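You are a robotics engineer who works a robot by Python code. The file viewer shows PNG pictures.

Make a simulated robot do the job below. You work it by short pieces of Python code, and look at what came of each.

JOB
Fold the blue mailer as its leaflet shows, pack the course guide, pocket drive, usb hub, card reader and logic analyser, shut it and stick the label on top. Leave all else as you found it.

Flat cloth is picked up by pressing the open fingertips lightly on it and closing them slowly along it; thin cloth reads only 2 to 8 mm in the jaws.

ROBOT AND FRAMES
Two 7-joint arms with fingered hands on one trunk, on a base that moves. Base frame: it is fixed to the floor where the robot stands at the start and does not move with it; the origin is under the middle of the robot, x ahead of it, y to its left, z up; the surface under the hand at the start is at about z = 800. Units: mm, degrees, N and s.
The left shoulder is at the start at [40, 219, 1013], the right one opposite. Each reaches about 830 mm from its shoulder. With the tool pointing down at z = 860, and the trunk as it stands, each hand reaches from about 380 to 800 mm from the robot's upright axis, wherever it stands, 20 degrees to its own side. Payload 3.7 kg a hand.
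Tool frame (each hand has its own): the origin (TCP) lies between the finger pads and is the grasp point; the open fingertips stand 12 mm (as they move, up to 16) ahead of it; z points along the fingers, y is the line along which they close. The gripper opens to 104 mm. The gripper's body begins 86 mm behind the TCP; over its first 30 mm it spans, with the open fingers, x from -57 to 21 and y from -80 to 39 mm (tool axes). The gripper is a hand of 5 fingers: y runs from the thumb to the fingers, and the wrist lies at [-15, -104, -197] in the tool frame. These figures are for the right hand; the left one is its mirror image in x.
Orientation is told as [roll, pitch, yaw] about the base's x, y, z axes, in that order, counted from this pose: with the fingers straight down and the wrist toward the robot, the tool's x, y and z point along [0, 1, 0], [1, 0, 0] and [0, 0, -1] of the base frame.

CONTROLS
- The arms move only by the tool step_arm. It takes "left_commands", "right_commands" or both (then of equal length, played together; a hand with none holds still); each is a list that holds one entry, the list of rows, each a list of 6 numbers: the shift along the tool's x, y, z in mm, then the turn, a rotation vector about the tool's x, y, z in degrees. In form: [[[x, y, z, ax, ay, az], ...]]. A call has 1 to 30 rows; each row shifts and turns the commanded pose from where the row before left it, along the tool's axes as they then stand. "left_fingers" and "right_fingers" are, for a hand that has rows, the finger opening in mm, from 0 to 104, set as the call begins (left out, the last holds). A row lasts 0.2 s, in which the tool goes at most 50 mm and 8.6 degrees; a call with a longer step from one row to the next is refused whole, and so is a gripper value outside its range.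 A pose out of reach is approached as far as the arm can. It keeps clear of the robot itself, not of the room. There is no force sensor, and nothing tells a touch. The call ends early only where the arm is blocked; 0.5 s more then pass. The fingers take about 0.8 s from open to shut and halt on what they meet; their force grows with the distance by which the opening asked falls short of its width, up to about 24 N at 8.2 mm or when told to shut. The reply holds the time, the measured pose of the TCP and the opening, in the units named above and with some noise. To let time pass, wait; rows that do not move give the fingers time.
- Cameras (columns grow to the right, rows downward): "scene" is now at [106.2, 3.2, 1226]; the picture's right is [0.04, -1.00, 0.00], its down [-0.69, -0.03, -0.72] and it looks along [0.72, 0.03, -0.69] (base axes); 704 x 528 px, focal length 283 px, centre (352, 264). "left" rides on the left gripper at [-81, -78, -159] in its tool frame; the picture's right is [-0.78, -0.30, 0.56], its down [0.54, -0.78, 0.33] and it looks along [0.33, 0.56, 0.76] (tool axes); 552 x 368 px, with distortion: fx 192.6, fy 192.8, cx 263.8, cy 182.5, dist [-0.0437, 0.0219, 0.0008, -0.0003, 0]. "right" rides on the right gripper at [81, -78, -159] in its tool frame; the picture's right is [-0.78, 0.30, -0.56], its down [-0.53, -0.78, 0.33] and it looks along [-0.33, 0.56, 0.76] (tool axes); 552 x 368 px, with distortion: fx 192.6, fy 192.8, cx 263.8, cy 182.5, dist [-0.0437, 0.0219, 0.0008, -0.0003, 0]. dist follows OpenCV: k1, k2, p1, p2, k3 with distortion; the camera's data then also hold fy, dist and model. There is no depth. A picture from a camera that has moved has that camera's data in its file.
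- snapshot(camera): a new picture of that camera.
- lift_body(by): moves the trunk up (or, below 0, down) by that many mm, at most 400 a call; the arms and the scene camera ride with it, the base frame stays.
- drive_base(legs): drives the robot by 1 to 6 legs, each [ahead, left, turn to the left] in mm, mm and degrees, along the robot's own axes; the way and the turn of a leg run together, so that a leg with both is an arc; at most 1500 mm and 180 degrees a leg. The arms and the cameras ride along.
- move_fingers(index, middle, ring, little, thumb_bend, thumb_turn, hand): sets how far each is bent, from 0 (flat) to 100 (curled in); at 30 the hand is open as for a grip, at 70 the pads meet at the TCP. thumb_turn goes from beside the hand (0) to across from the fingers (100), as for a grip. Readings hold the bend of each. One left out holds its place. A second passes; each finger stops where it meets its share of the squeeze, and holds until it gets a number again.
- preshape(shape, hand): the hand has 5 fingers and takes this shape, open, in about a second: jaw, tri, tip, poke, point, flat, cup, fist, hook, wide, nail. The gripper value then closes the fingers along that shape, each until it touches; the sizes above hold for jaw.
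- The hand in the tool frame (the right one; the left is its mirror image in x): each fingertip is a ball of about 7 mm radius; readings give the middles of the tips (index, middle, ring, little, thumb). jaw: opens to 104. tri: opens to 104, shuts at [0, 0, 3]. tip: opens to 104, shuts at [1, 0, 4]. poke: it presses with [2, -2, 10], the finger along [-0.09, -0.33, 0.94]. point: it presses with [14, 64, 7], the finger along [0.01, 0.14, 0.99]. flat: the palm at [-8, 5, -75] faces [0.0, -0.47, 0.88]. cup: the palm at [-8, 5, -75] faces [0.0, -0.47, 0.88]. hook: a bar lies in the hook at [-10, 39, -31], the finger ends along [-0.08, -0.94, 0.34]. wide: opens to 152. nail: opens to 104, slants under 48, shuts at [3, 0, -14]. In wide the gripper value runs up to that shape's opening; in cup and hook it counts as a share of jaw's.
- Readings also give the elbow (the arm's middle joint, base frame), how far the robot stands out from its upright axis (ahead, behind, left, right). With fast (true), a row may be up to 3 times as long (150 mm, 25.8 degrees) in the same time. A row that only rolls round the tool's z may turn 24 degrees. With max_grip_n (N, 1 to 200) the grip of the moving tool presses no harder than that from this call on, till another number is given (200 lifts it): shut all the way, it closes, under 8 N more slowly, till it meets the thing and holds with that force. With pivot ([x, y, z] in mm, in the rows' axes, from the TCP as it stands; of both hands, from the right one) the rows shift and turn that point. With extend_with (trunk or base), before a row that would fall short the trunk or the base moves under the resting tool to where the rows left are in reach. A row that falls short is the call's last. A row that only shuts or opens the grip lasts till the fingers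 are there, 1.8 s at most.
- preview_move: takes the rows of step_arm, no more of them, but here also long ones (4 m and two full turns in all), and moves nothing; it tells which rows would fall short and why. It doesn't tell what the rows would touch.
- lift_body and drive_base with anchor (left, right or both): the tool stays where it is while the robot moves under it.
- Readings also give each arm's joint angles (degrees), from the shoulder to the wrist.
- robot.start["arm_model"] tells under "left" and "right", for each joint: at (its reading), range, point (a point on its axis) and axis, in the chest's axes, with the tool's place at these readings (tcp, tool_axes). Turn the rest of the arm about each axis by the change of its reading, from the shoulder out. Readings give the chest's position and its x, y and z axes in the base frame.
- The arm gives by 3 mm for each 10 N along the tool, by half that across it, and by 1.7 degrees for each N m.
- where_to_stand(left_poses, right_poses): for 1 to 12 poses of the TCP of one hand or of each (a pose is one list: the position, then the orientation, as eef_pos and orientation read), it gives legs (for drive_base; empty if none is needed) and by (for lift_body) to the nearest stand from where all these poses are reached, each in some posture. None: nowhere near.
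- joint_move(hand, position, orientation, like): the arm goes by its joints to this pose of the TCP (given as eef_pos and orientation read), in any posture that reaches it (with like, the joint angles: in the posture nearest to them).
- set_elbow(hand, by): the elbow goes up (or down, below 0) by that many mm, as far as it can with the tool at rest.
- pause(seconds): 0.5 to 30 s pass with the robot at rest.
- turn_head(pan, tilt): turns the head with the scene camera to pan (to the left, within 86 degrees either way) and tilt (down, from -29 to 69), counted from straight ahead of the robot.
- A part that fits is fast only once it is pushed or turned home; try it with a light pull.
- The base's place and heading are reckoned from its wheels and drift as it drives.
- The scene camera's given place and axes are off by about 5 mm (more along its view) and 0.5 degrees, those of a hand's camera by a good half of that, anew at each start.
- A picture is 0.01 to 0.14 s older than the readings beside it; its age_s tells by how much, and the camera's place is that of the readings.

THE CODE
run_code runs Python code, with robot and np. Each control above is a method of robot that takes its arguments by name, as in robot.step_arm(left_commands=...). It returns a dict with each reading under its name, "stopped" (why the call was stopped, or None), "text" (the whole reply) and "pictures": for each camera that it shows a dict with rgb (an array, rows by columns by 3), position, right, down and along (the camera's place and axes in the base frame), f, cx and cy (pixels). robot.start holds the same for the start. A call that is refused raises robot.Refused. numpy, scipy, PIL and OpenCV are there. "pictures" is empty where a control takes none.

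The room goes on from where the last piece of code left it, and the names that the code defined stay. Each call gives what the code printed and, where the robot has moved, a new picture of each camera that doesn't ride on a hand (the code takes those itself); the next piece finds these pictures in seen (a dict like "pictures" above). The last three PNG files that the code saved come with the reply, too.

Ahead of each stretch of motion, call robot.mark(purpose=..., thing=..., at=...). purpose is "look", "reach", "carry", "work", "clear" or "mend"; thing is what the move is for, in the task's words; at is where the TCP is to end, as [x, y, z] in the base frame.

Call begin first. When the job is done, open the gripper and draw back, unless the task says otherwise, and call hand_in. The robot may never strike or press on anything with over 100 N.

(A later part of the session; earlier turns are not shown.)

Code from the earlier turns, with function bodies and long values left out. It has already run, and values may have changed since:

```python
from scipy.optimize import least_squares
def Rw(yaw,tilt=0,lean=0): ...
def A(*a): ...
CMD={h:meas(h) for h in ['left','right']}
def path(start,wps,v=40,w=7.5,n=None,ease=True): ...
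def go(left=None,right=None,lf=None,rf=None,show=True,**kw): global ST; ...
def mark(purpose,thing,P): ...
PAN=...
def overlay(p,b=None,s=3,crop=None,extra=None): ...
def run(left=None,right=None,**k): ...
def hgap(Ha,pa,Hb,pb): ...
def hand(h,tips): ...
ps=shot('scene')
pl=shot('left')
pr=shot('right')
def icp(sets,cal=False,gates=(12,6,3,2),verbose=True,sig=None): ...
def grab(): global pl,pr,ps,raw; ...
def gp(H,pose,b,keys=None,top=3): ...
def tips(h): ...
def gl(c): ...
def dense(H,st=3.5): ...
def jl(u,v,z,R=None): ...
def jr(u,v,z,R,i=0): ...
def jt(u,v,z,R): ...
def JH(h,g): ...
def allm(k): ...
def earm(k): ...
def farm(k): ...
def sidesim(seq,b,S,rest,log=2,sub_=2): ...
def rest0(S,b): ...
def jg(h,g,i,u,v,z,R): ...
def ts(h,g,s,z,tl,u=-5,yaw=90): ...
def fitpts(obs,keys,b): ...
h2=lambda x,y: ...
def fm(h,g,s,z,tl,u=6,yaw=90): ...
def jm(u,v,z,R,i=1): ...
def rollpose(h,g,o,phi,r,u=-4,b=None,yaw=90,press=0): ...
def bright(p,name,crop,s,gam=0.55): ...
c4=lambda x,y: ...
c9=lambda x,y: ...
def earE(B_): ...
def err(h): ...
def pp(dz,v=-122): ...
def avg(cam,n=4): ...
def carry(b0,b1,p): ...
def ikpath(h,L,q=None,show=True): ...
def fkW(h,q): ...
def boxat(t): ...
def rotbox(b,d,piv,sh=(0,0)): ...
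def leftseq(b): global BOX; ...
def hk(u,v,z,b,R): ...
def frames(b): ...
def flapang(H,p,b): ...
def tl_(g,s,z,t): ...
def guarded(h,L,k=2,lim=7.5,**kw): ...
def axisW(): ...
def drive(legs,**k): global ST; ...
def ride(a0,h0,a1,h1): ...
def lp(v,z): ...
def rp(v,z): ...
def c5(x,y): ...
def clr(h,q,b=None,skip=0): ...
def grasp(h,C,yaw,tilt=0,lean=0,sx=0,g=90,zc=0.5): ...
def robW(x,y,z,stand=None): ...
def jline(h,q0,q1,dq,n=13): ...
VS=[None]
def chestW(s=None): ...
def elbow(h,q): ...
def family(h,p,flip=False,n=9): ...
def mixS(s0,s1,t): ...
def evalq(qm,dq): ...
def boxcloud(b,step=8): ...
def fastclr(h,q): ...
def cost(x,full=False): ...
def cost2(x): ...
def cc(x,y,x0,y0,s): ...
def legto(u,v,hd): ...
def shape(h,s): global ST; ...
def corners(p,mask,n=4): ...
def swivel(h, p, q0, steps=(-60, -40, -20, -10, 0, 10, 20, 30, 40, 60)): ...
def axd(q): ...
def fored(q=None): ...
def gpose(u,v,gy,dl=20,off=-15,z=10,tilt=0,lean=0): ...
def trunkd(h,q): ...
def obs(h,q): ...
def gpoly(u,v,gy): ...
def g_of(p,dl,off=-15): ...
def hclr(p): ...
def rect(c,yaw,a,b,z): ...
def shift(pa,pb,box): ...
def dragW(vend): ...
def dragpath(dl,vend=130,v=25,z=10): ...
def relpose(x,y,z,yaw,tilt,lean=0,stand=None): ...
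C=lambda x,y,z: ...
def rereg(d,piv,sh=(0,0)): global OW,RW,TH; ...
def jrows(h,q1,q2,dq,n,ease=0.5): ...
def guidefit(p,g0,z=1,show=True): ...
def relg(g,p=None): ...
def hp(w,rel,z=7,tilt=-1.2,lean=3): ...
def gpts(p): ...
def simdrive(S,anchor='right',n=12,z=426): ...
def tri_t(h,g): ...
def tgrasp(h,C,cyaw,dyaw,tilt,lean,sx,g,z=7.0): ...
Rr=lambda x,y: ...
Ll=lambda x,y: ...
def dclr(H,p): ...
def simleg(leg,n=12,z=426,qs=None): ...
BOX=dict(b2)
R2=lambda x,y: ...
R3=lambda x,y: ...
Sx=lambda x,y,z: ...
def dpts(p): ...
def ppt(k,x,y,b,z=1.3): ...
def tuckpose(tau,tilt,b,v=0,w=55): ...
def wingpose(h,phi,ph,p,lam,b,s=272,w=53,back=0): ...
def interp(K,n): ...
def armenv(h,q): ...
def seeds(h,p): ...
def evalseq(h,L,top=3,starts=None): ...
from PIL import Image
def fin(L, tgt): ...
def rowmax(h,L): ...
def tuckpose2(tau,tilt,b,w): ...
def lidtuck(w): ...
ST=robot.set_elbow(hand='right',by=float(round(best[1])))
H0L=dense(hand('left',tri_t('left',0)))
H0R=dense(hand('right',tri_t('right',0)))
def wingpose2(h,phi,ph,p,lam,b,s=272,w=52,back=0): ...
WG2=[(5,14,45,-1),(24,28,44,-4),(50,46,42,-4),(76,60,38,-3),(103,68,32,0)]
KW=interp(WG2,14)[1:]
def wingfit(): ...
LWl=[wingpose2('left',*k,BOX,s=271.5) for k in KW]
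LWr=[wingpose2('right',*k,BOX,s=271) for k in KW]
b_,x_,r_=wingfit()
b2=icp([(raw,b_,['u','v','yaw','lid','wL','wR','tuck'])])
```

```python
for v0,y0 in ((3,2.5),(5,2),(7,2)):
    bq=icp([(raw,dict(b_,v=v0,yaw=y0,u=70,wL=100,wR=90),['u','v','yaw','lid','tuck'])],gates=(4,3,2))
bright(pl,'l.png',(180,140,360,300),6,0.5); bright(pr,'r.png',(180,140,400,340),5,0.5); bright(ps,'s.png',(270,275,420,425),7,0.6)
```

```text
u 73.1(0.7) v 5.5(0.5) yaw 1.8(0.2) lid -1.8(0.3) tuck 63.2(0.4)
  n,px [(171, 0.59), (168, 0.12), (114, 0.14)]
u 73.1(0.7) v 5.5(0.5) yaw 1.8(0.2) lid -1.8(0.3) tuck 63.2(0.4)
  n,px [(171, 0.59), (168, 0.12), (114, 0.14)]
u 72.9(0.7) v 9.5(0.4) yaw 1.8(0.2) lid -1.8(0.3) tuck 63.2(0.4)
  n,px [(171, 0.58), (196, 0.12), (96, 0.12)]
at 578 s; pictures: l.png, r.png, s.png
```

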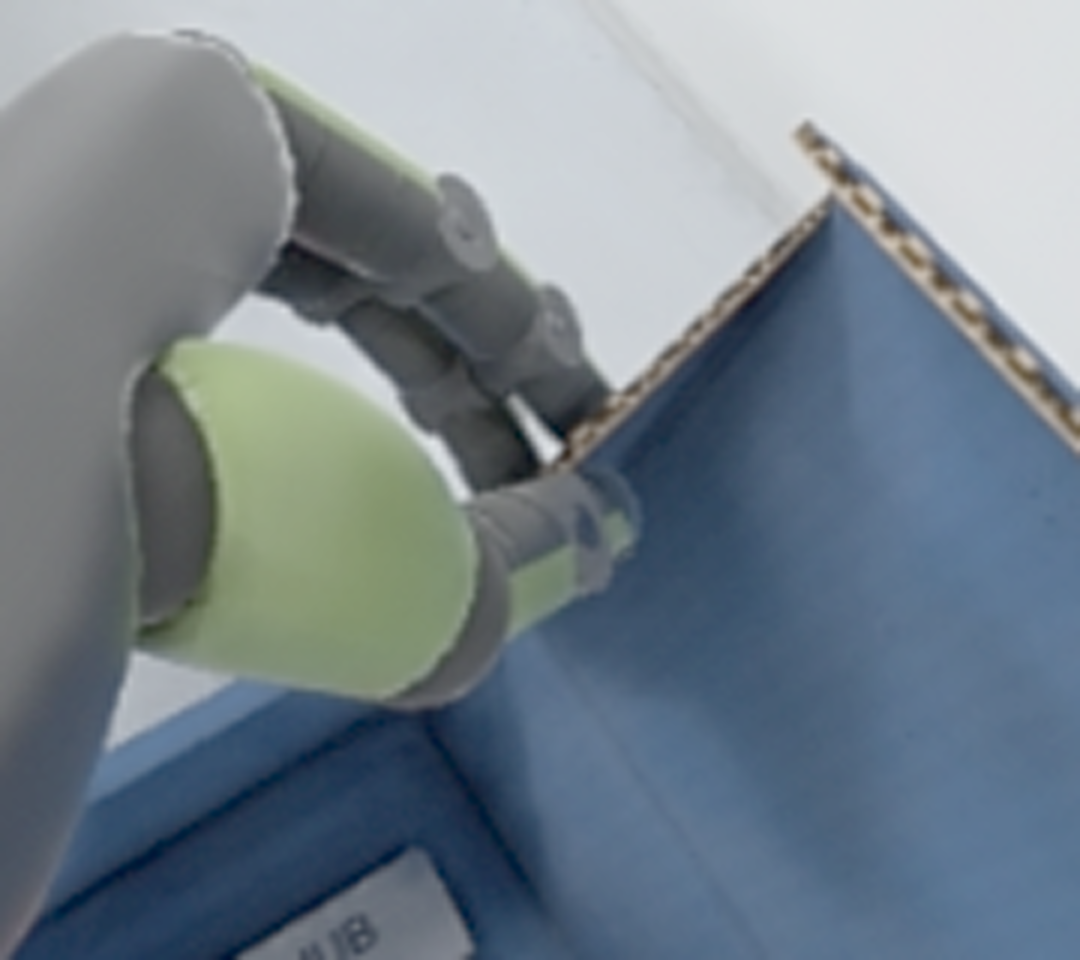

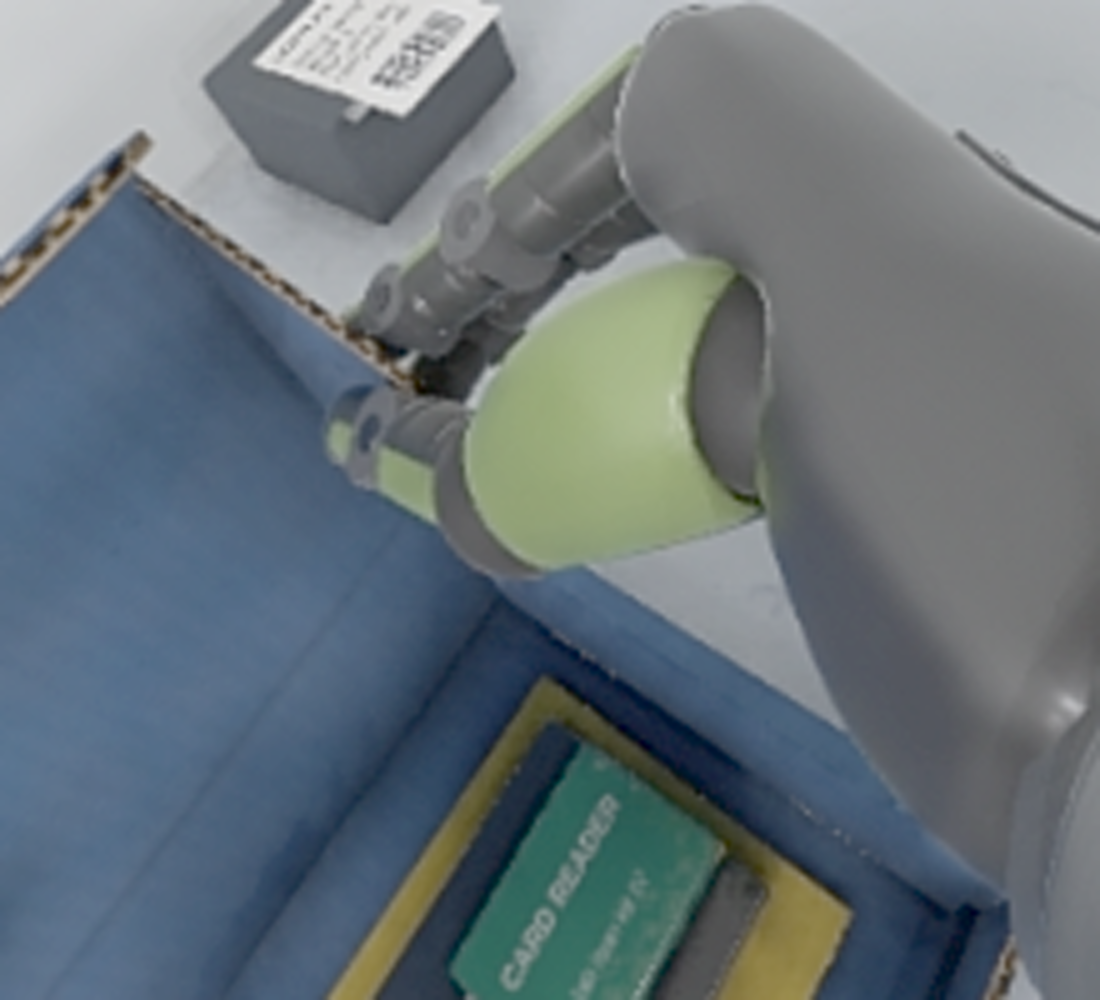

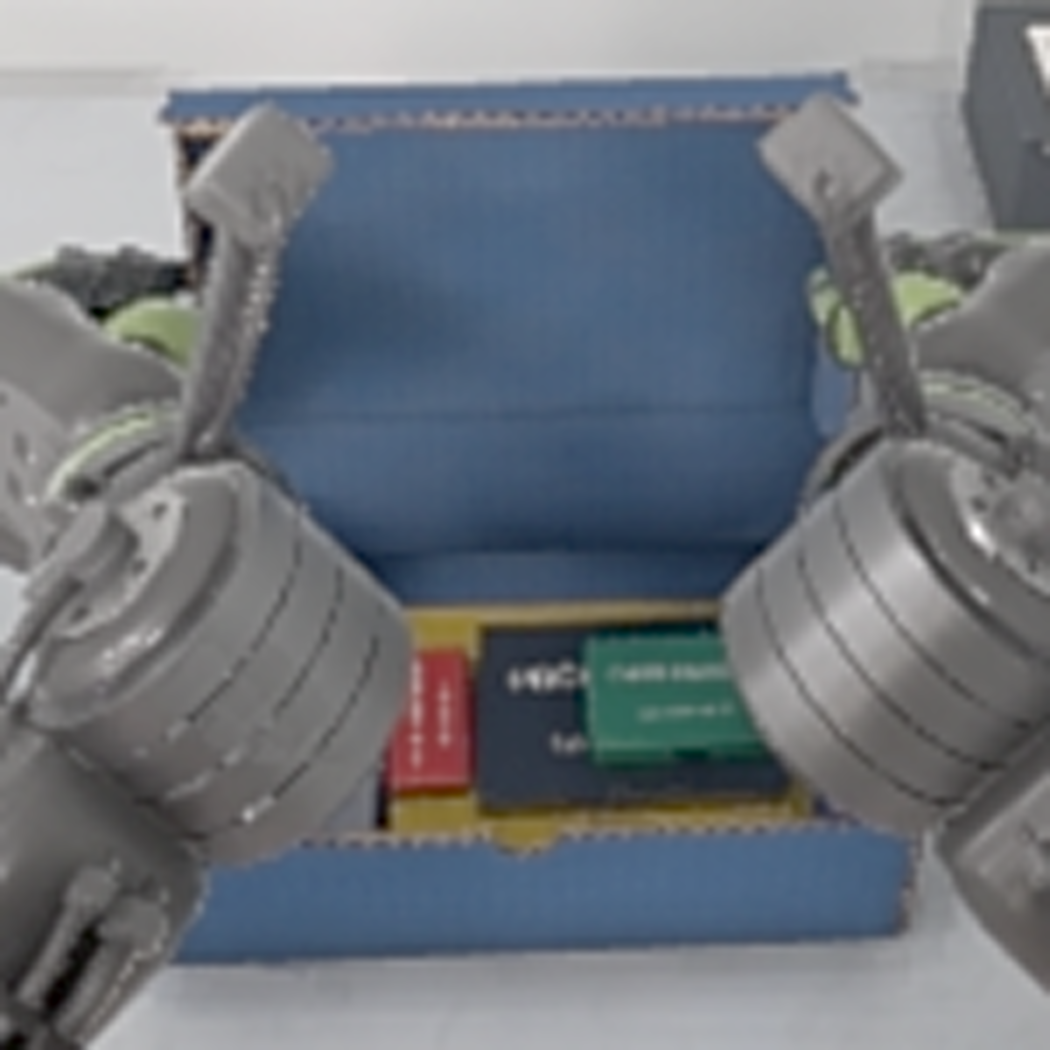

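```python
BOX.update(u=72.5,v=5.0,yaw=2.2,tuck=63)
KW=interp([(106,68,31,1),(106,68,22,22),(106,68,12,43)],11)
LWl=[wingpose2('left',*k,BOX,s=270.5) for k in KW]; LWr=[wingpose2('right',*k,BOX,s=270) for k in KW]
print(LWl[0][0]-CMD['left'][0],LWr[0][0]-CMD['right'][0],rowmax('left',LWl),rowmax('right',LWr),min(hgap(H0L,a,H0R,b_) for a,b_ in zip(LWl,LWr)))
for h,L in (('left',LWl),('right',LWr)): evalseq(h,L,1,starts=[np.array(ST[h+'_joint angles'])])
mark('work','mailer lid and wings',LWr[-1][0])
run(left=LWl[:6],right=LWr[:6])
b_,x_,r_=wingfit(); print(KW[5],x_,r_)
grab()
b2=icp([(raw,b_,['u','v','yaw','lid','tuck'])])
bright(pl,'l.png',(150,100,450,368),3.5,0.55); bright(pr,'r.png',(150,100,450,368),3.5,0.55); Image.fromarray(overlay(ps,b2,5,(250,260,450,430))).save('o.png')
```

```text
[ 4.84  0.69 -1.91] [ 2.08  5.8  -1.91] (np.float64(9.0), np.float64(2.1)) (np.float64(9.0), np.float64(2.1)) (48, 'wrist', 'wrist')
     [ 33  10 -46 100 -27 -85 130] [ 17  16 -54 101 -54 -71 161] lim 10 env 79 dq 4 e 0 q6 70 [-285.  271.  170.] [-370.  297.  133.]
     [ 29  16 -40 107 -26 -84 127] [ 10  20 -45 106 -54 -68 160] lim 12 env 77 dq 4 e 0 q6 67 [-269. -279.  161.] [-360. -310.  130.]
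left P [ 63.7 113.7 169.1] err [-0.5  6.6  5.3] rot err [ 0.2 -1.   2.1] gap 0.7 tri elbow [-335.  286.  147.] q [24.4, 13.3, -49.8, 104.4, -39.9, -79.4, 143.2]
    tips(tool) [[-8.6, 7.8, 4.3], [8.1, 5.9, 4.7], [24.2, -4.4, -65.6], [37.2, -6.1, -69.8], [-0.4, -8.0, 3.0]]
    index [ 72.9 118.9 175.6] middle [ 67.  119.  159.9] thumb [ 64.1 105.2 168.3]
right P [  70.6 -104.6  166.1] err [-1.7 -7.2  2.8] rot err [-0.4 -0.9 -1.5] gap 0.0 tri elbow [-326. -297.  139.] q [18.0, 18.3, -41.4, 110.1, -39.6, -76.4, 140.5]
    tips(tool) [[8.4, 6.0, 4.9], [-8.8, 4.1, 5.7], [-25.2, -5.4, -66.2], [-36.6, -4.5, -70.1], [-0.1, -10.1, 2.8]]
    index [  79.9 -107.2  172.2] middle [  74.2 -107.7  155.9] thumb [ 69.1 -94.3 164.9]
t 579.5 stopped None chest [-492.8   -1.6  425. ]
[106.  68.  22.  22.] [20.5 96.7 96.3] [-1.5 -0.3 -1.4  2.3 -0.3  0.6]
u 76.1(0.7) v 9.6(0.6) yaw 1.3(0.2) lid 18.7(0.1) tuck 57.9(0.8)
  n,px [(193, 1.13), (389, 0.16), (383, 0.18)]
at 579 s; pictures: scene, l.png, r.png, o.png
```

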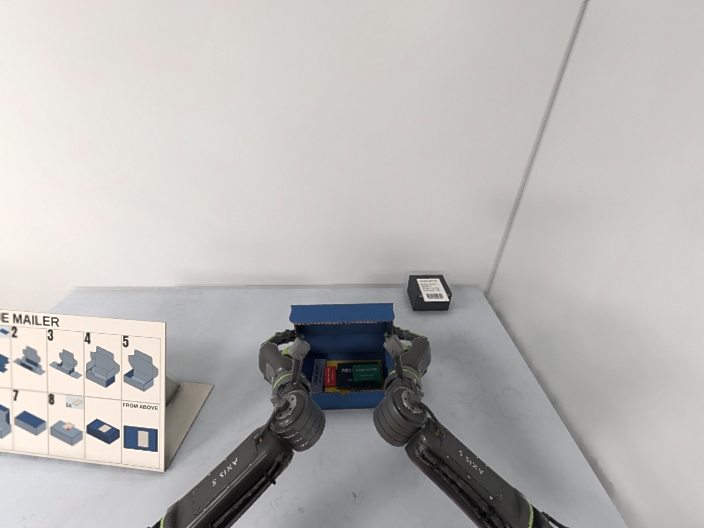

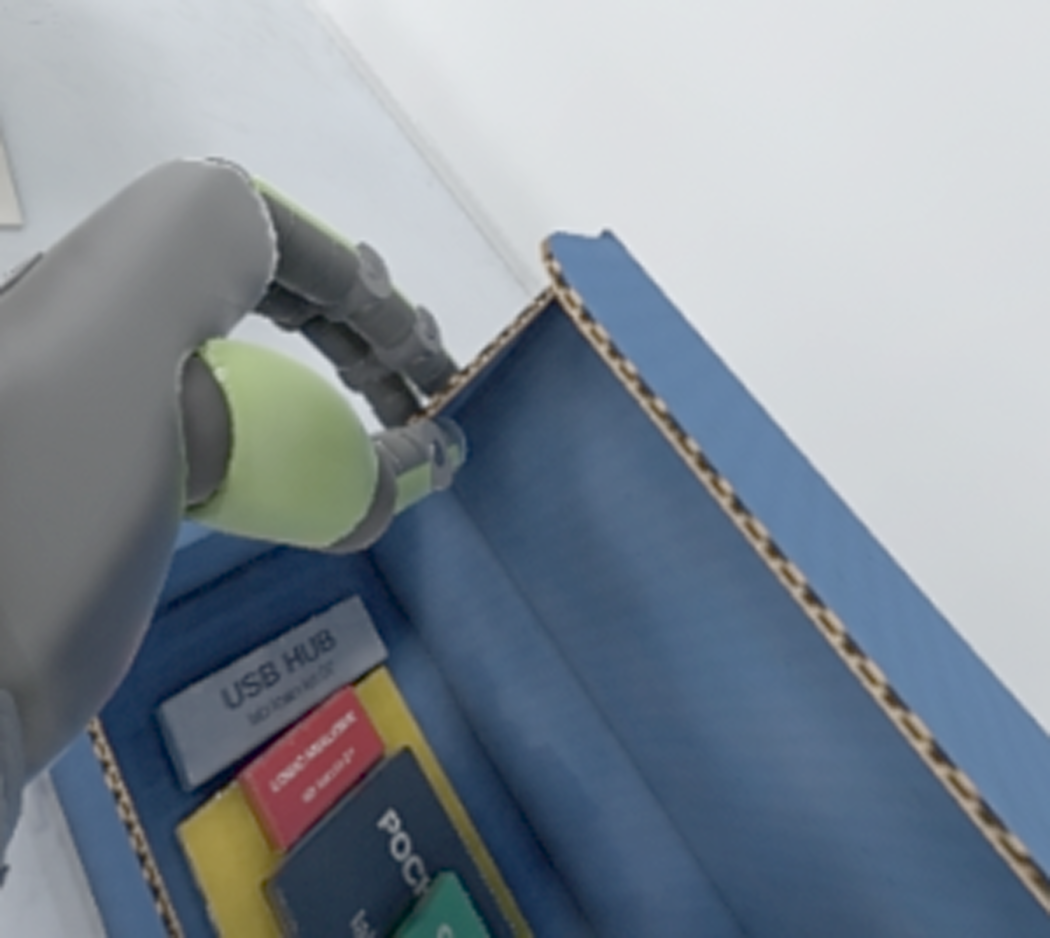

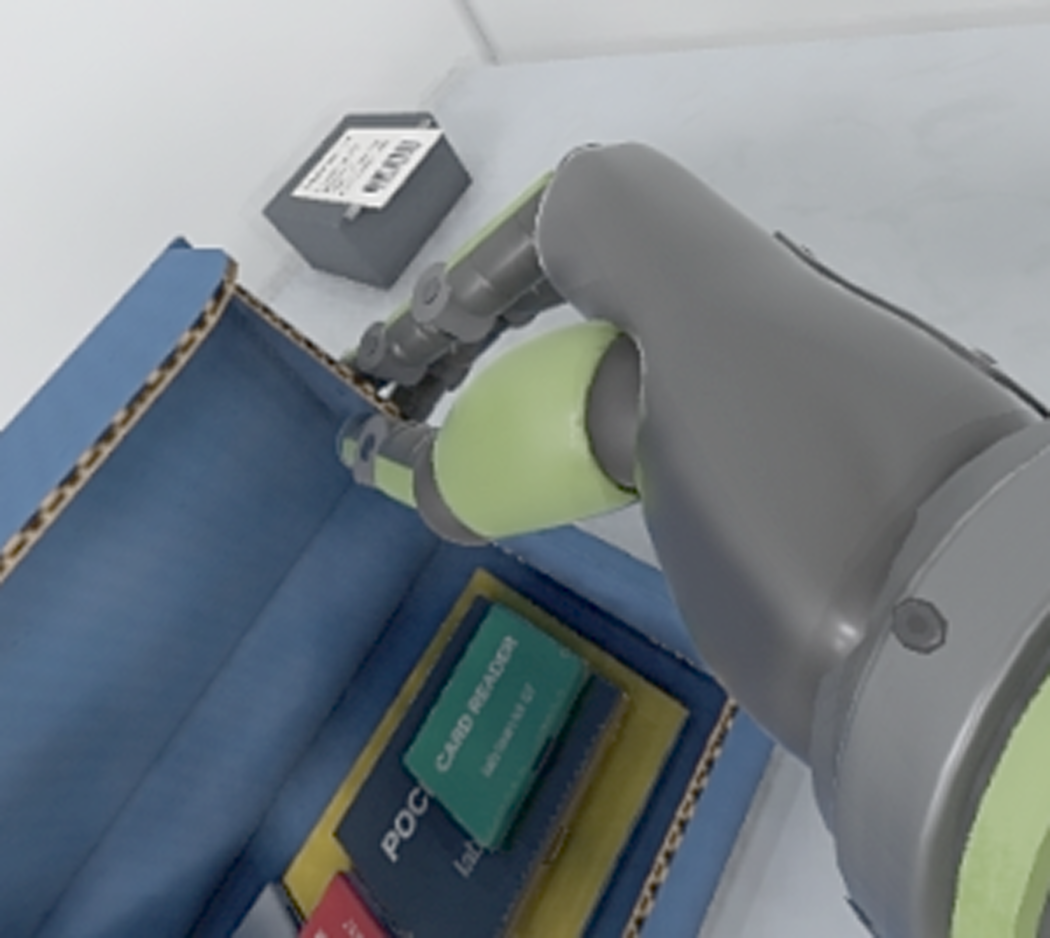

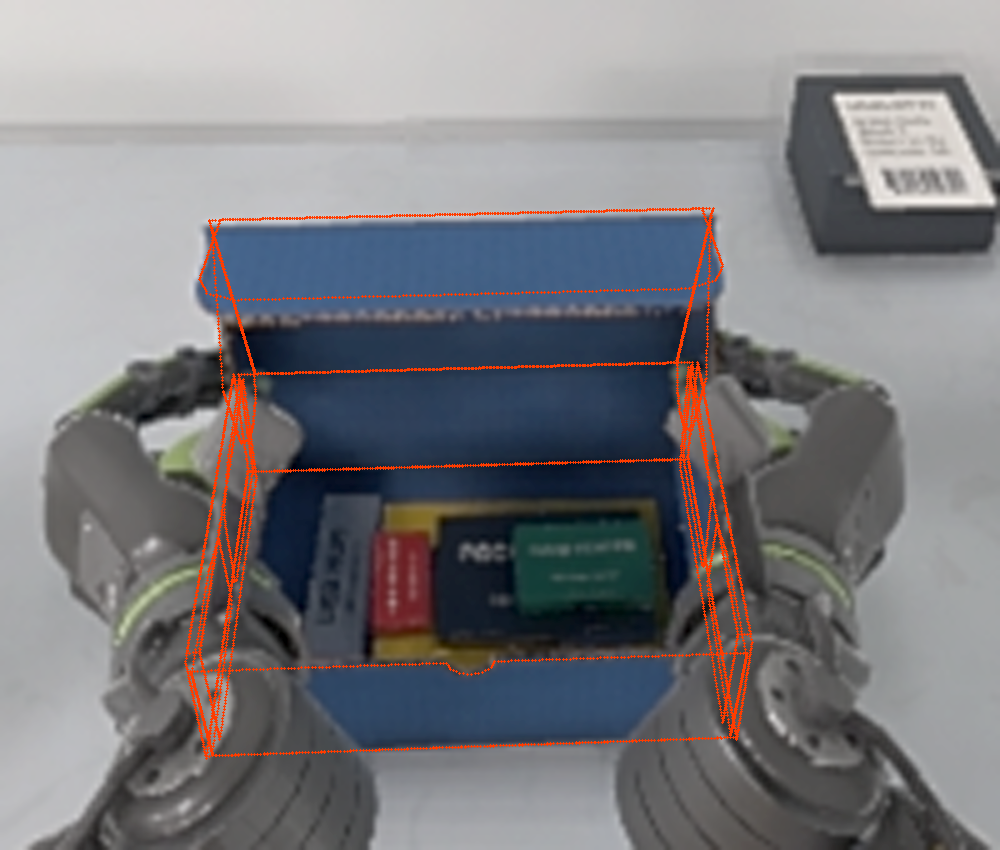

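```python
Bold=dict(BOX)
LWl=[];LWr=[]
for i,k in enumerate(KW[6:]):
    t=min(1,(i+1)/3); bi=dict(BOX,u=72.5+3*t,v=5+3*t,yaw=2.2-.7*t); k=k+A(-1*t,0,0,2*t)
    LWl.append(wingpose2('left',*k,bi,s=270.5)); LWr.append(wingpose2('right',*k,bi,s=270))
BOX.update(u=76,v=9,yaw=1.4)
bq=dict(BOX,lid=44,wL=97,wR=97); ks=[x for x in PAN if x not in('wL','wR')]
print(gp(H0L,LWl[-1],bq,ks,2),gp(H0R,LWr[-1],bq,ks,2))
run(left=LWl,right=LWr)
b_,x_,r_=wingfit(); print(x_,r_)
grab()
b2=icp([(raw,dict(b_,tuck=63),['u','v','yaw','lid','tuck'])])
bright(pl,'l.png',(150,100,450,368),3.5,0.55); bright(pr,'r.png',(150,100,450,368),3.5,0.55); Image.fromarray(overlay(ps,b2,5,(250,260,450,430))).save('o.png')
```

```text
[(7.0, 'oL', 'little2', (-78, 220, -3)), (7.0, 'sL', 'little2', (-78, 201, -16))] [(7.1, 'oR', 'little2', (-78, -220, -3)), (7.1, 'sR', 'little2', (-78, -201, -16))]
left P [ 41.1 115.5 127. ] err [-0.6  5.1  4.3] rot err [-0.3 -0.8  1.4] gap 0.8 tri elbow [-376.  298.  135.] q [16.6, 16.0, -52.3, 100.0, -54.7, -69.4, 162.0]
    tips(tool) [[-7.1, 6.2, 3.1], [6.0, 6.4, 5.2], [24.2, -4.4, -65.6], [37.2, -6.1, -69.8], [0.8, -9.5, 3.2]]
    index [ 47.3 119.9 133.4] middle [ 46.9 120.3 120.1] thumb [ 40.8 105.6 125.6]
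right P [  47.3 -102.4  128.1] err [-0.1 -6.4  5.8] rot err [ 0.3 -1.  -1.4] gap 0.0 tri elbow [-365. -302.  128.] q [10.1, 18.9, -44.4, 104.7, -56.7, -68.4, 160.8]
    tips(tool) [[10.3, 5.5, 5.0], [-8.9, 4.5, 5.0], [-25.2, -5.4, -66.2], [-36.6, -4.5, -70.1], [-1.5, -9.6, 2.7]]
    index [  55.7 -104.9  137.3] middle [  52.  -105.4  118.4] thumb [ 45.9 -92.7 126.1]
t 581.1 stopped None chest [-493.1   -1.9  425.1]
[42.9 99.3 95.2] [-0.7  0.   1.   0.3  0.1 -0.9]
u 73.1(0.8) v 12.7(0.3) yaw 1.2(0.2) lid 40.2(0.1) tuck 62.0(0.5)
  n,px [(166, 0.17), (428, 0.13), (346, 0.11)]
at 581 s; pictures: scene, l.png, r.png, o.png
```

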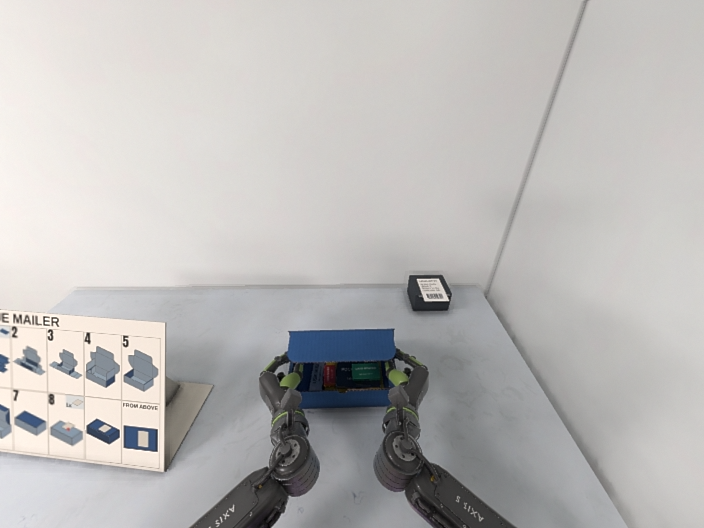

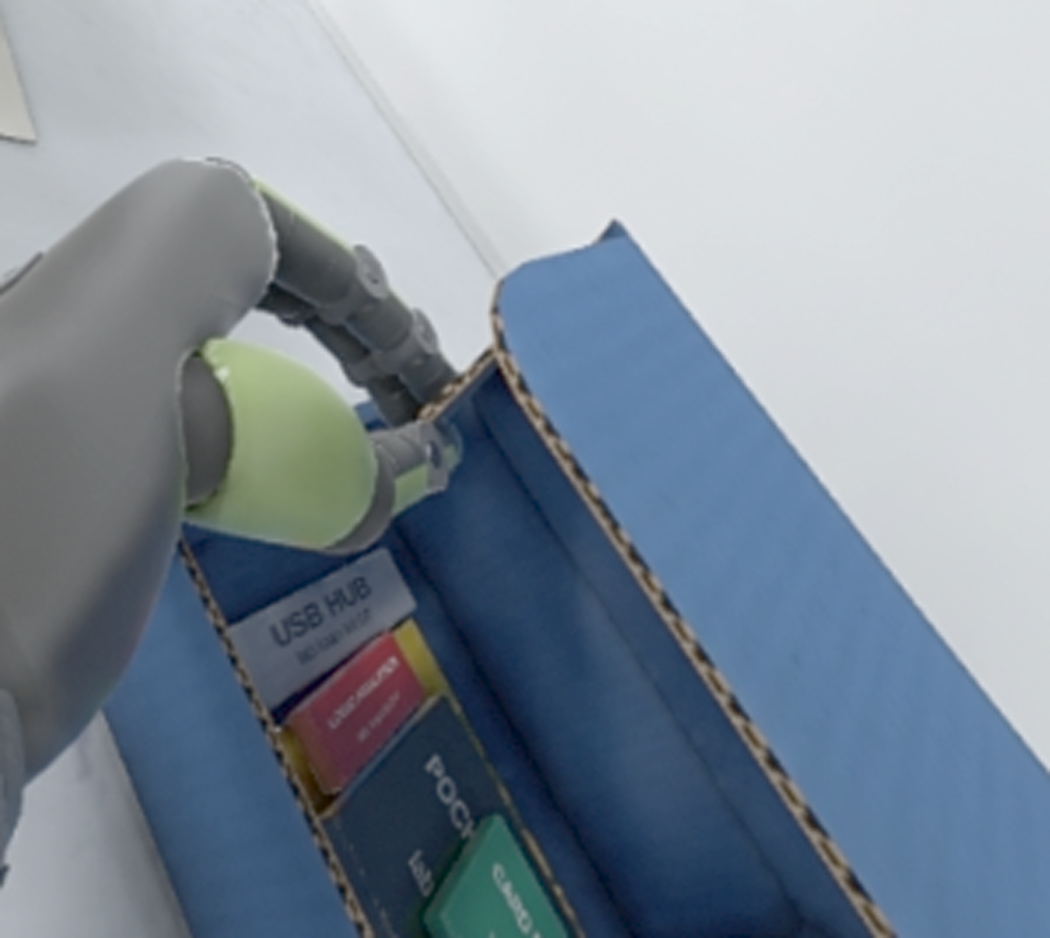

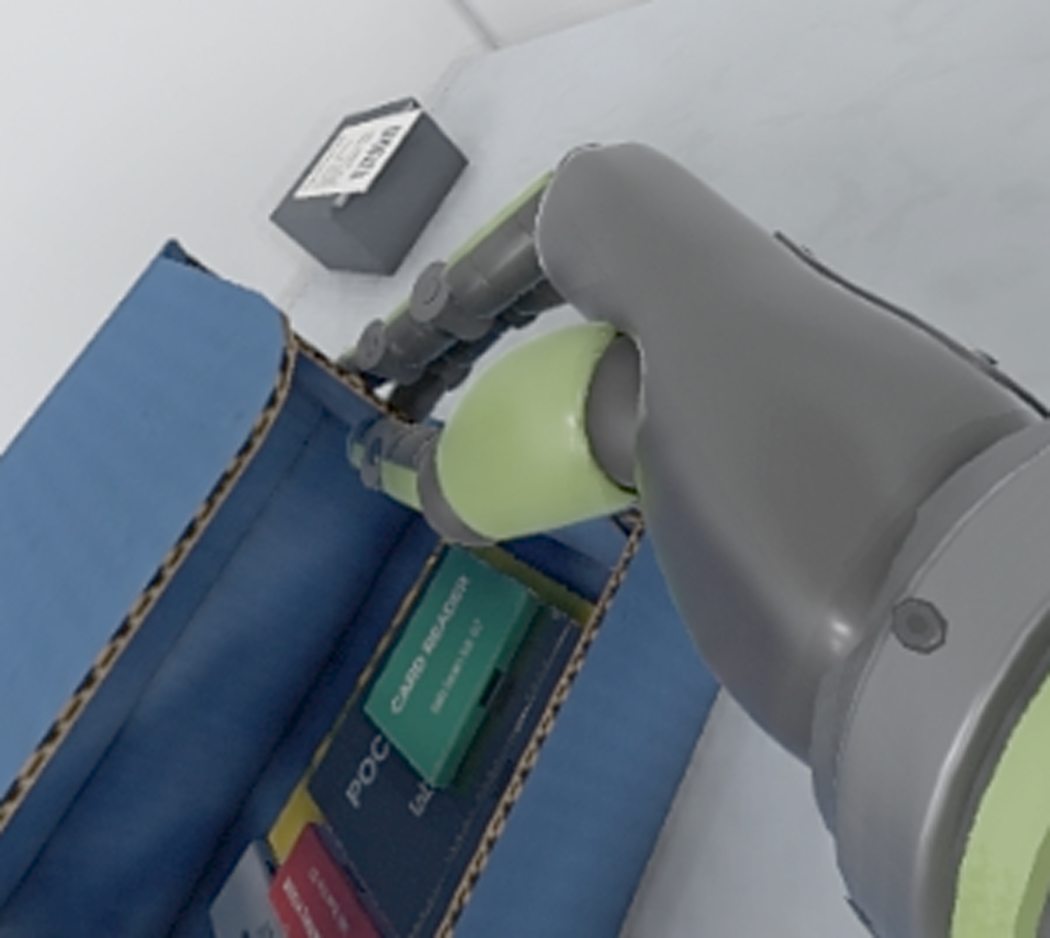

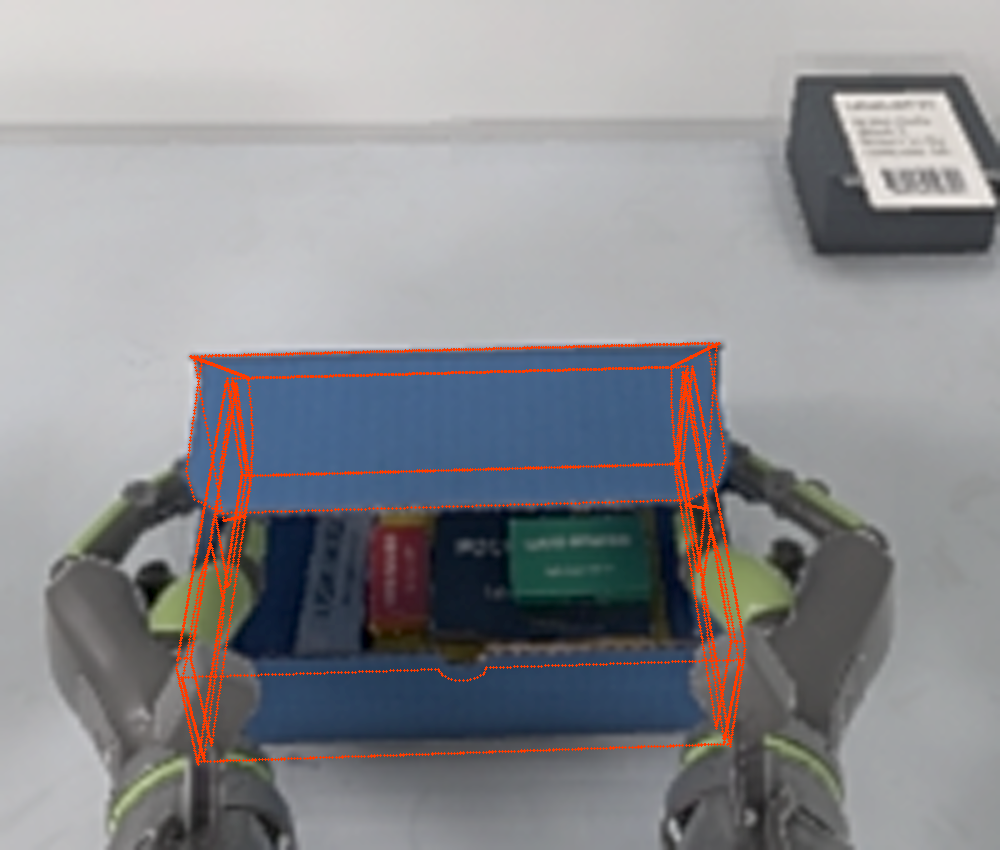

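```python
for u0,l0 in ((80,43),(85,45),(90,47)):
    bq=icp([(raw,dict(b_,u=u0,v=11,lid=l0,tuck=61),['u','v','yaw','lid','tuck'])],gates=(6,4,3,2))
    bq2=icp([(raw,dict(bq),['u','v','yaw','lid','tuck','pitch','dz'])],gates=(4,3,2))
Image.fromarray(overlay(ps,bq,5,(250,290,450,430))).save('o.png')
Image.fromarray(overlay(pl,bq,3,(130,100,480,368))).save('l.png'); Image.fromarray(overlay(pr,bq,3,(100,100,450,368))).save('r.png')
```

```text
u 73.1(0.8) v 12.7(0.3) yaw 1.2(0.2) lid 40.2(0.1) tuck 62.0(0.5)
  n,px [(166, 0.17), (428, 0.13), (346, 0.11)]
u 78.3(3.1) v 12.7(0.3) yaw 1.1(0.2) lid 42.2(1.5) tuck 59.8(0.8) pitch 0.3(1.7) dz 2.0(10.8)
  n,px [(173, 0.15), (428, 0.13), (347, 0.11)]
u 90.2(0.8) v 7.4(0.4) yaw 0.9(0.4) lid 44.7(0.3) tuck 51.7(1.3)
  n,px [(129, 0.09), (51, 0.41)]
u 79.7(2.0) v 10.4(0.2) yaw 0.9(0.2) lid 44.8(1.4) tuck 53.9(0.5) pitch 1.8(1.4) dz 1.5(9.6)
  n,px [(171, 0.23), (428, 0.14), (408, 0.13)]
u 89.2(1.0) v 7.6(0.4) yaw 1.1(0.4) lid 44.3(0.3) tuck 53.3(1.4)
  n,px [(129, 0.12), (1, 1.97), (53, 0.47)]
u 79.7(2.1) v 10.0(0.3) yaw 1.0(0.2) lid 45.2(1.5) tuck 55.1(1.2) pitch 0.9(1.7) dz 6.5(10.6)
  n,px [(165, 0.25), (379, 0.13), (408, 0.12)]
at 581 s; pictures: o.png, l.png, r.png
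```

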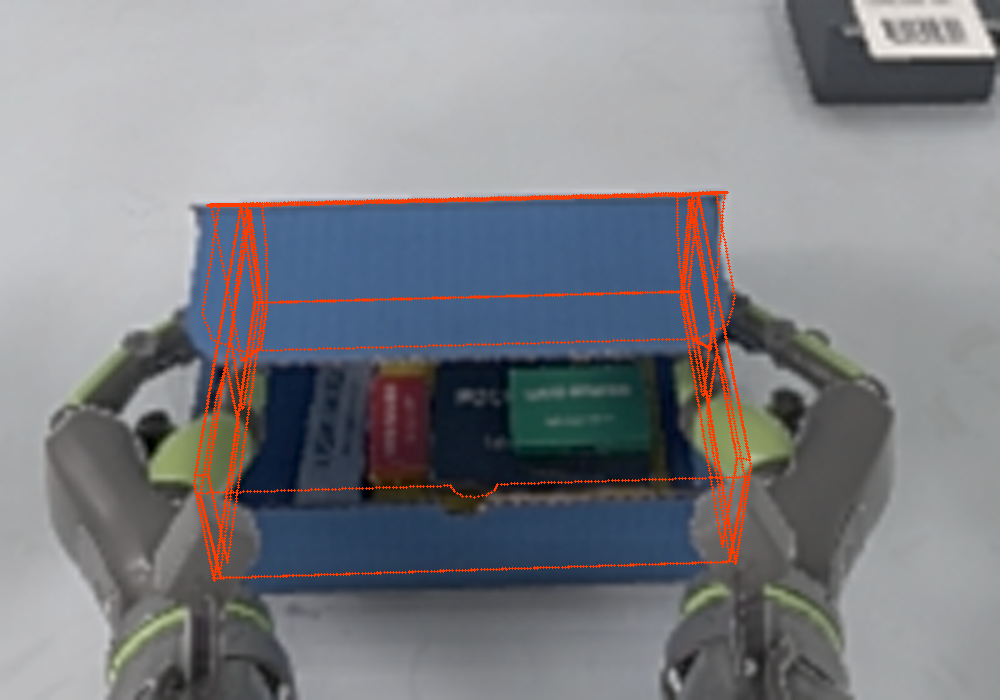

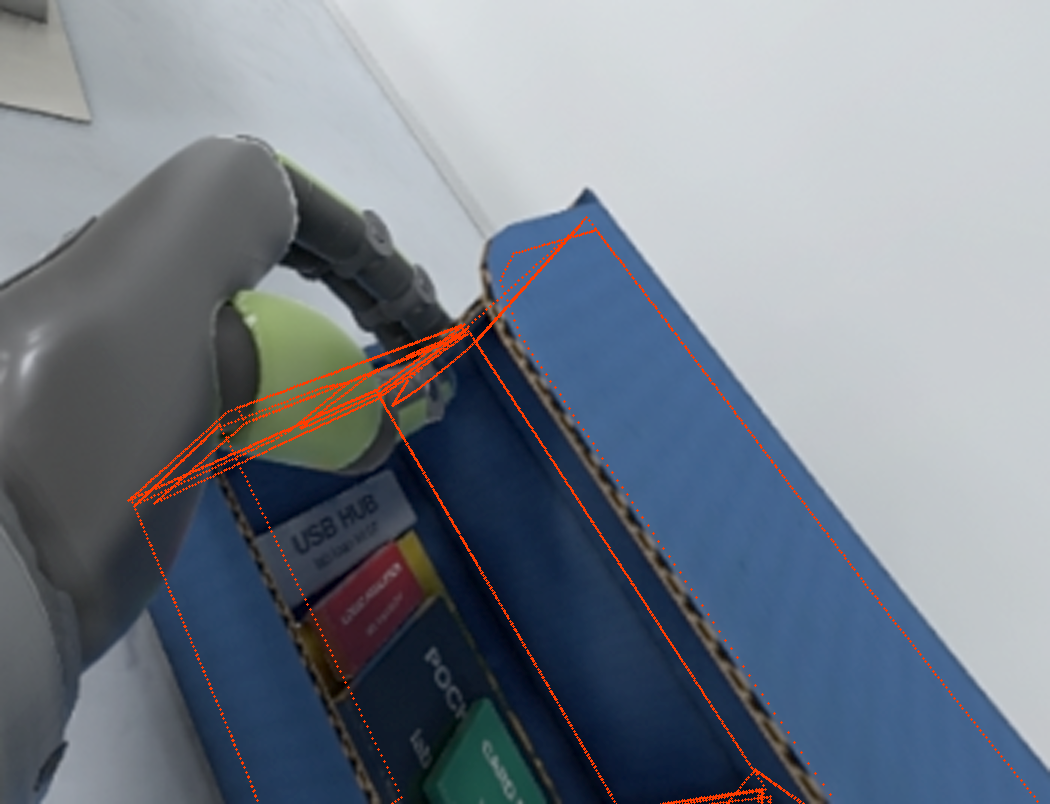

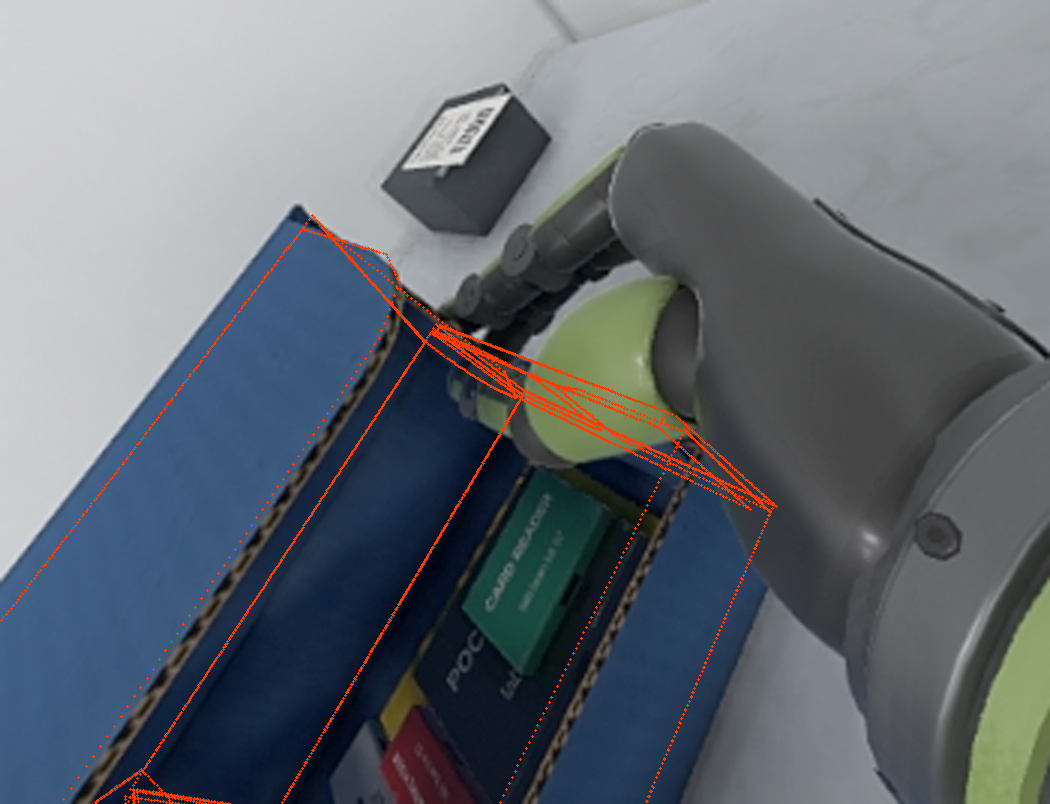

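```python
BOX.update(u=79,v=11,yaw=1.1,lid=42.5,tuck=60,wL=90,wR=90); BT=boxcloud(BOX)
H44L=dense(hand('left',tri_t('left',44))); H44R=dense(hand('right',tri_t('right',44)))
qR=np.array(ST['right_joint angles']); qL=np.array(ST['left_joint angles'])
relL=[(CMD['left'][0]+A(-6,11,3),CMD['left'][1]),(CMD['left'][0]+A(-45,28,8),CMD['left'][1])]
relR=[(CMD['right'][0]+A(-6,-6,3),CMD['right'][1]),(CMD['right'][0]+A(-45,-24,8),CMD['right'][1])]
for h,H,W_,q in (('left',H44L,relL,qL),('right',H44R,relR,qR)):
    L=path(CMD[h],W_,v=14); Q=ikpath(h,L,q,show=False)
    for p,q_ in zip(L,Q): print(h,np.round(p[0]),np.round(q_),gp(H,p,BOX,top=2))
# label grasp reach from here and from a nearer stand
for st in (None,(-400,-10,3,426),(-400,-60,0,426),(-492,-3,4,330)):
    VS[0]=st; print('stand',st)
    for tl in (45,60):
        R_=Rw(0,tl); Ls=[(A(260,-279,74),R_),(A(302,-279,74),R_),(A(250,-279,120),R_),(A(130,-150,130),R_),(A(35,-8,115),R_)]
        Ls=[Ls[0]]+path(Ls[0],Ls[1:],v=40)
        evalseq('right',Ls,2)
VS[0]=None
```

```text
left [ 39. 117. 124.] [ 16.  17. -52. 101. -53. -68. 161.] [(9.6, 'wL', 'index3', (271, 157, -17)), (9.9, 'oL', 'little2', (-85, 222, -5))]
left [ 31. 126. 127.] [ 15.  19. -52. 103. -53. -69. 161.] [(17.5, 'wL', 'thumb3', (288, 185, 28)), (17.8, 'oL', 'little2', (-96, 226, -9))]
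left [ 19. 133. 129.] [ 14.  21. -52. 106. -53. -69. 161.] [(13.6, 'wL', 'thumb3', (297, 192, 21)), (28.1, 'F', 'little2', (-186, 141, -18))]
left [  5. 138. 130.] [ 12.  22. -52. 109. -54. -70. 161.] [(20.8, 'wL', 'thumb3', (307, 202, 16)), (36.5, 'tuck', 'thumb2', (413, 95, 44))]
left [ -3. 138. 131.] [ 11.  23. -52. 111. -54. -71. 161.] [(27.9, 'wL', 'thumb3', (313, 208, 15)), (39.1, 'tuck', 'thumb2', (421, 96, 42))]
right [  43. -101.  125.] [ 10.  20. -45. 106. -55. -68. 160.] [(11.3, 'oR', 'little2', (-87, -223, -5)), (12.4, 'sR', 'little2', (-86, -197, -19))]
right [  33. -108.  127.] [  8.  21. -44. 108. -55. -68. 160.] [(15.7, 'wR', 'thumb3', (290, -186, 26)), (19.8, 'oR', 'little2', (-98, -226, -12))]
right [  22. -114.  129.] [  6.  23. -44. 111. -55. -69. 160.] [(14.5, 'wR', 'thumb3', (299, -194, 20)), (29.7, 'F', 'little2', (-186, -142, -20))]
right [   9. -118.  130.] [  4.  24. -44. 113. -56. -69. 160.] [(21.5, 'wR', 'thumb3', (308, -202, 16)), (36.9, 'tuck', 'thumb2', (414, -96, 44))]
right [   2. -120.  130.] [  3.  25. -45. 114. -57. -70. 160.] [(27.3, 'wR', 'thumb3', (313, -208, 14)), (39.4, 'tuck', 'thumb2', (421, -97, 43))]
stand None
     [ 35  19 -15  51 -36  -4  60] [ 14  11 -49 104 -53 -60  68] lim 29 env 54 dq 29 e 0 q6 3 [-242. -302.  190.] [-344. -259.  125.]
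     [ 57  36 -84  51 -53 -28 137] [ 48  24 -90 104 -34 -86  96] lim 18 env 54 dq 30 e 0 q6 21 [-200. -369.  279.] [-210. -311.  226.]
     [  59   28 -106   37  117   49  -14] [ 48  22 -99  96 129  90 -73] lim 5 env 29 dq 39 e 6 q6 40 [-185. -331.  271.] [-210. -299.  220.]
     [  40    0   39   37  117  -32 -144] [ -6 -12 -21  96  71  24 -87] lim 4 env 29 dq 37 e 6 q6 4 [-223. -213.  192.] [-455. -146.  117.]
stand (-400, -10, 3, 426)
     [ 16  25 -15  81 -27 -15  55] [-12  -2 -40 116 -70 -46  57] lim 21 env 55 dq 14 e 0 q6 13 [-241. -349.  152.] [-397. -207.  114.]
     [ 22  36 -34  81 -44 -24  89] [  7  15 -61 116 -61 -71  70] lim 24 env 42 dq 14 e 0 q6 20 [-223. -399.  189.] [-291. -287.  119.]
     [ 16  -4  24  72 -67  22  57] [ -18   -6  -34  107 -111  -33   94] lim 17 env 29 dq 19 e 0 q6 3 [-240. -207.  127.] [-430. -189.  123.]
     [ 28  39 -54  72  96  40 -43] [  7  17 -65 106  98  70 -92] lim 32 env 29 dq 16 e 0 q6 37 [-205. -407.  205.] [-293. -297.  121.]
stand (-400, -60, 0, 426)
     [ 19  18 -21  80 -34 -19  58] [ -5  -6 -49 107 -73 -53  61] lim 17 env 55 dq 15 e 0 q6 16 [-237. -369.  146.] [-372. -233.  113.]
     [ 25  27 -38  80 137  27 -98] [   9    4  -63  107  116   70 -111] lim 15 env 31 dq 15 e 0 q6 23 [-219. -414.  174.] [-297. -283.  114.]
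     [ 21  22 -34  70 -99 -28 130] [  -7   -4  -49   98 -102  -47   88] lim 18 env 29 dq 21 e 0 q6 19 [-231. -388.  155.] [-383. -242.  112.]
     [ 31  30 -56  70 -82 -40 130] [ 10   6 -69  98 -84 -69  87] lim 29 env 29 dq 17 e 0 q6 37 [-203. -425.  189.] [-295. -296.  115.]
stand (-492, -3, 4, 330)
     [ 46  39 -48  70 -19 -24  77] [ 38  21 -66 117 -34 -85  70] lim 26 env 48 dq 16 e 0 q6 18 [-228. -394.  163.] [-232. -299.   98.]
     [ 55  44 -66  70 -24 -27  96] [ 52  24 -80 117 -27 -92  82] lim 22 env 34 dq 16 e 0 q6 20 [-217. -410.  198.] [-190. -314.  149.]
     [ 62  43 -91  65 -57 -44 141] [ 55  24 -94 112 -43 -95  94] lim 20 env 29 dq 18 e 0 q6 38 [-200. -403.  216.] [-183. -314.  159.]
     [ 48  40 -63  65 113  33 -48] [ 35  22 -73 112 125  80 -99] lim 27 env 29 dq 20 e 0 q6 28 [-225. -395.  168.] [-246. -309.   89.]
at 581 s; pictures: none, as the robot has not moved
```

```python
mark('clear','mailer wings',relR[1][0])
LL=path(CMD['left'],relL,v=14); LR=path(CMD['right'],relR,v=14)
go(left=[CMD['left']]+LL,right=[CMD['right']]+LR,lf=44,rf=44)
grab()
b2=icp([(raw,BOX,['u','v','yaw','lid','tuck'])])
Image.fromarray(overlay(ps,b2,5,(250,290,450,430))).save('o.png')
Image.fromarray(overlay(pl,b2,3,(130,100,480,368))).save('l.png'); Image.fromarray(overlay(pr,b2,3,(100,100,450,368))).save('r.png')
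```

```text
left P [ -1.1 137.4 129.6] err [ 2.3 -1.1 -1.1] rot err [-0.  -0.1  0.2] gap 44.2 tri elbow [-410.  333.  135.] q [10.8, 22.9, -52.4, 110.5, -54.4, -71.0, 160.9]
    tips(tool) [[-9.1, 28.5, 3.5], [9.4, 29.2, 4.0], [25.4, -6.7, -55.3], [36.6, -8.0, -61.4], [0.7, -30.3, 2.4]]
    index [ 13.8 162.2 137.8] middle [ 10.9 164.1 119.6] thumb [ -9.5 108.2 128.4]
right P [   0.8 -120.6  130.9] err [-1.6 -0.5  0.6] rot err [-0.1  0.2 -0.1] gap 44.5 tri elbow [-399. -331.  136.] q [3.3, 24.5, -44.7, 114.8, -56.5, -70.2, 159.5]
    tips(tool) [[8.9, 28.5, 4.1], [-9.0, 29.7, 4.3], [-24.9, -7.2, -54.9], [-35.6, -8.7, -62.1], [0.1, -30.7, 3.3]]
    index [  17.5 -144.4  138.7] middle [  14.7 -146.9  121.2] thumb [ -8.4 -91.1 130.3]
t 584.2 stopped None chest [-493.1   -3.2  425.1]
u 81.0(0.7) v 13.3(0.3) yaw 1.4(0.3) lid 40.0(2.1) tuck 43.0(9.4)
  n,px [(143, 0.36), (65, 0.13), (3, 2.0)]
at 584 s; pictures: scene, o.png, l.png, r.png
```

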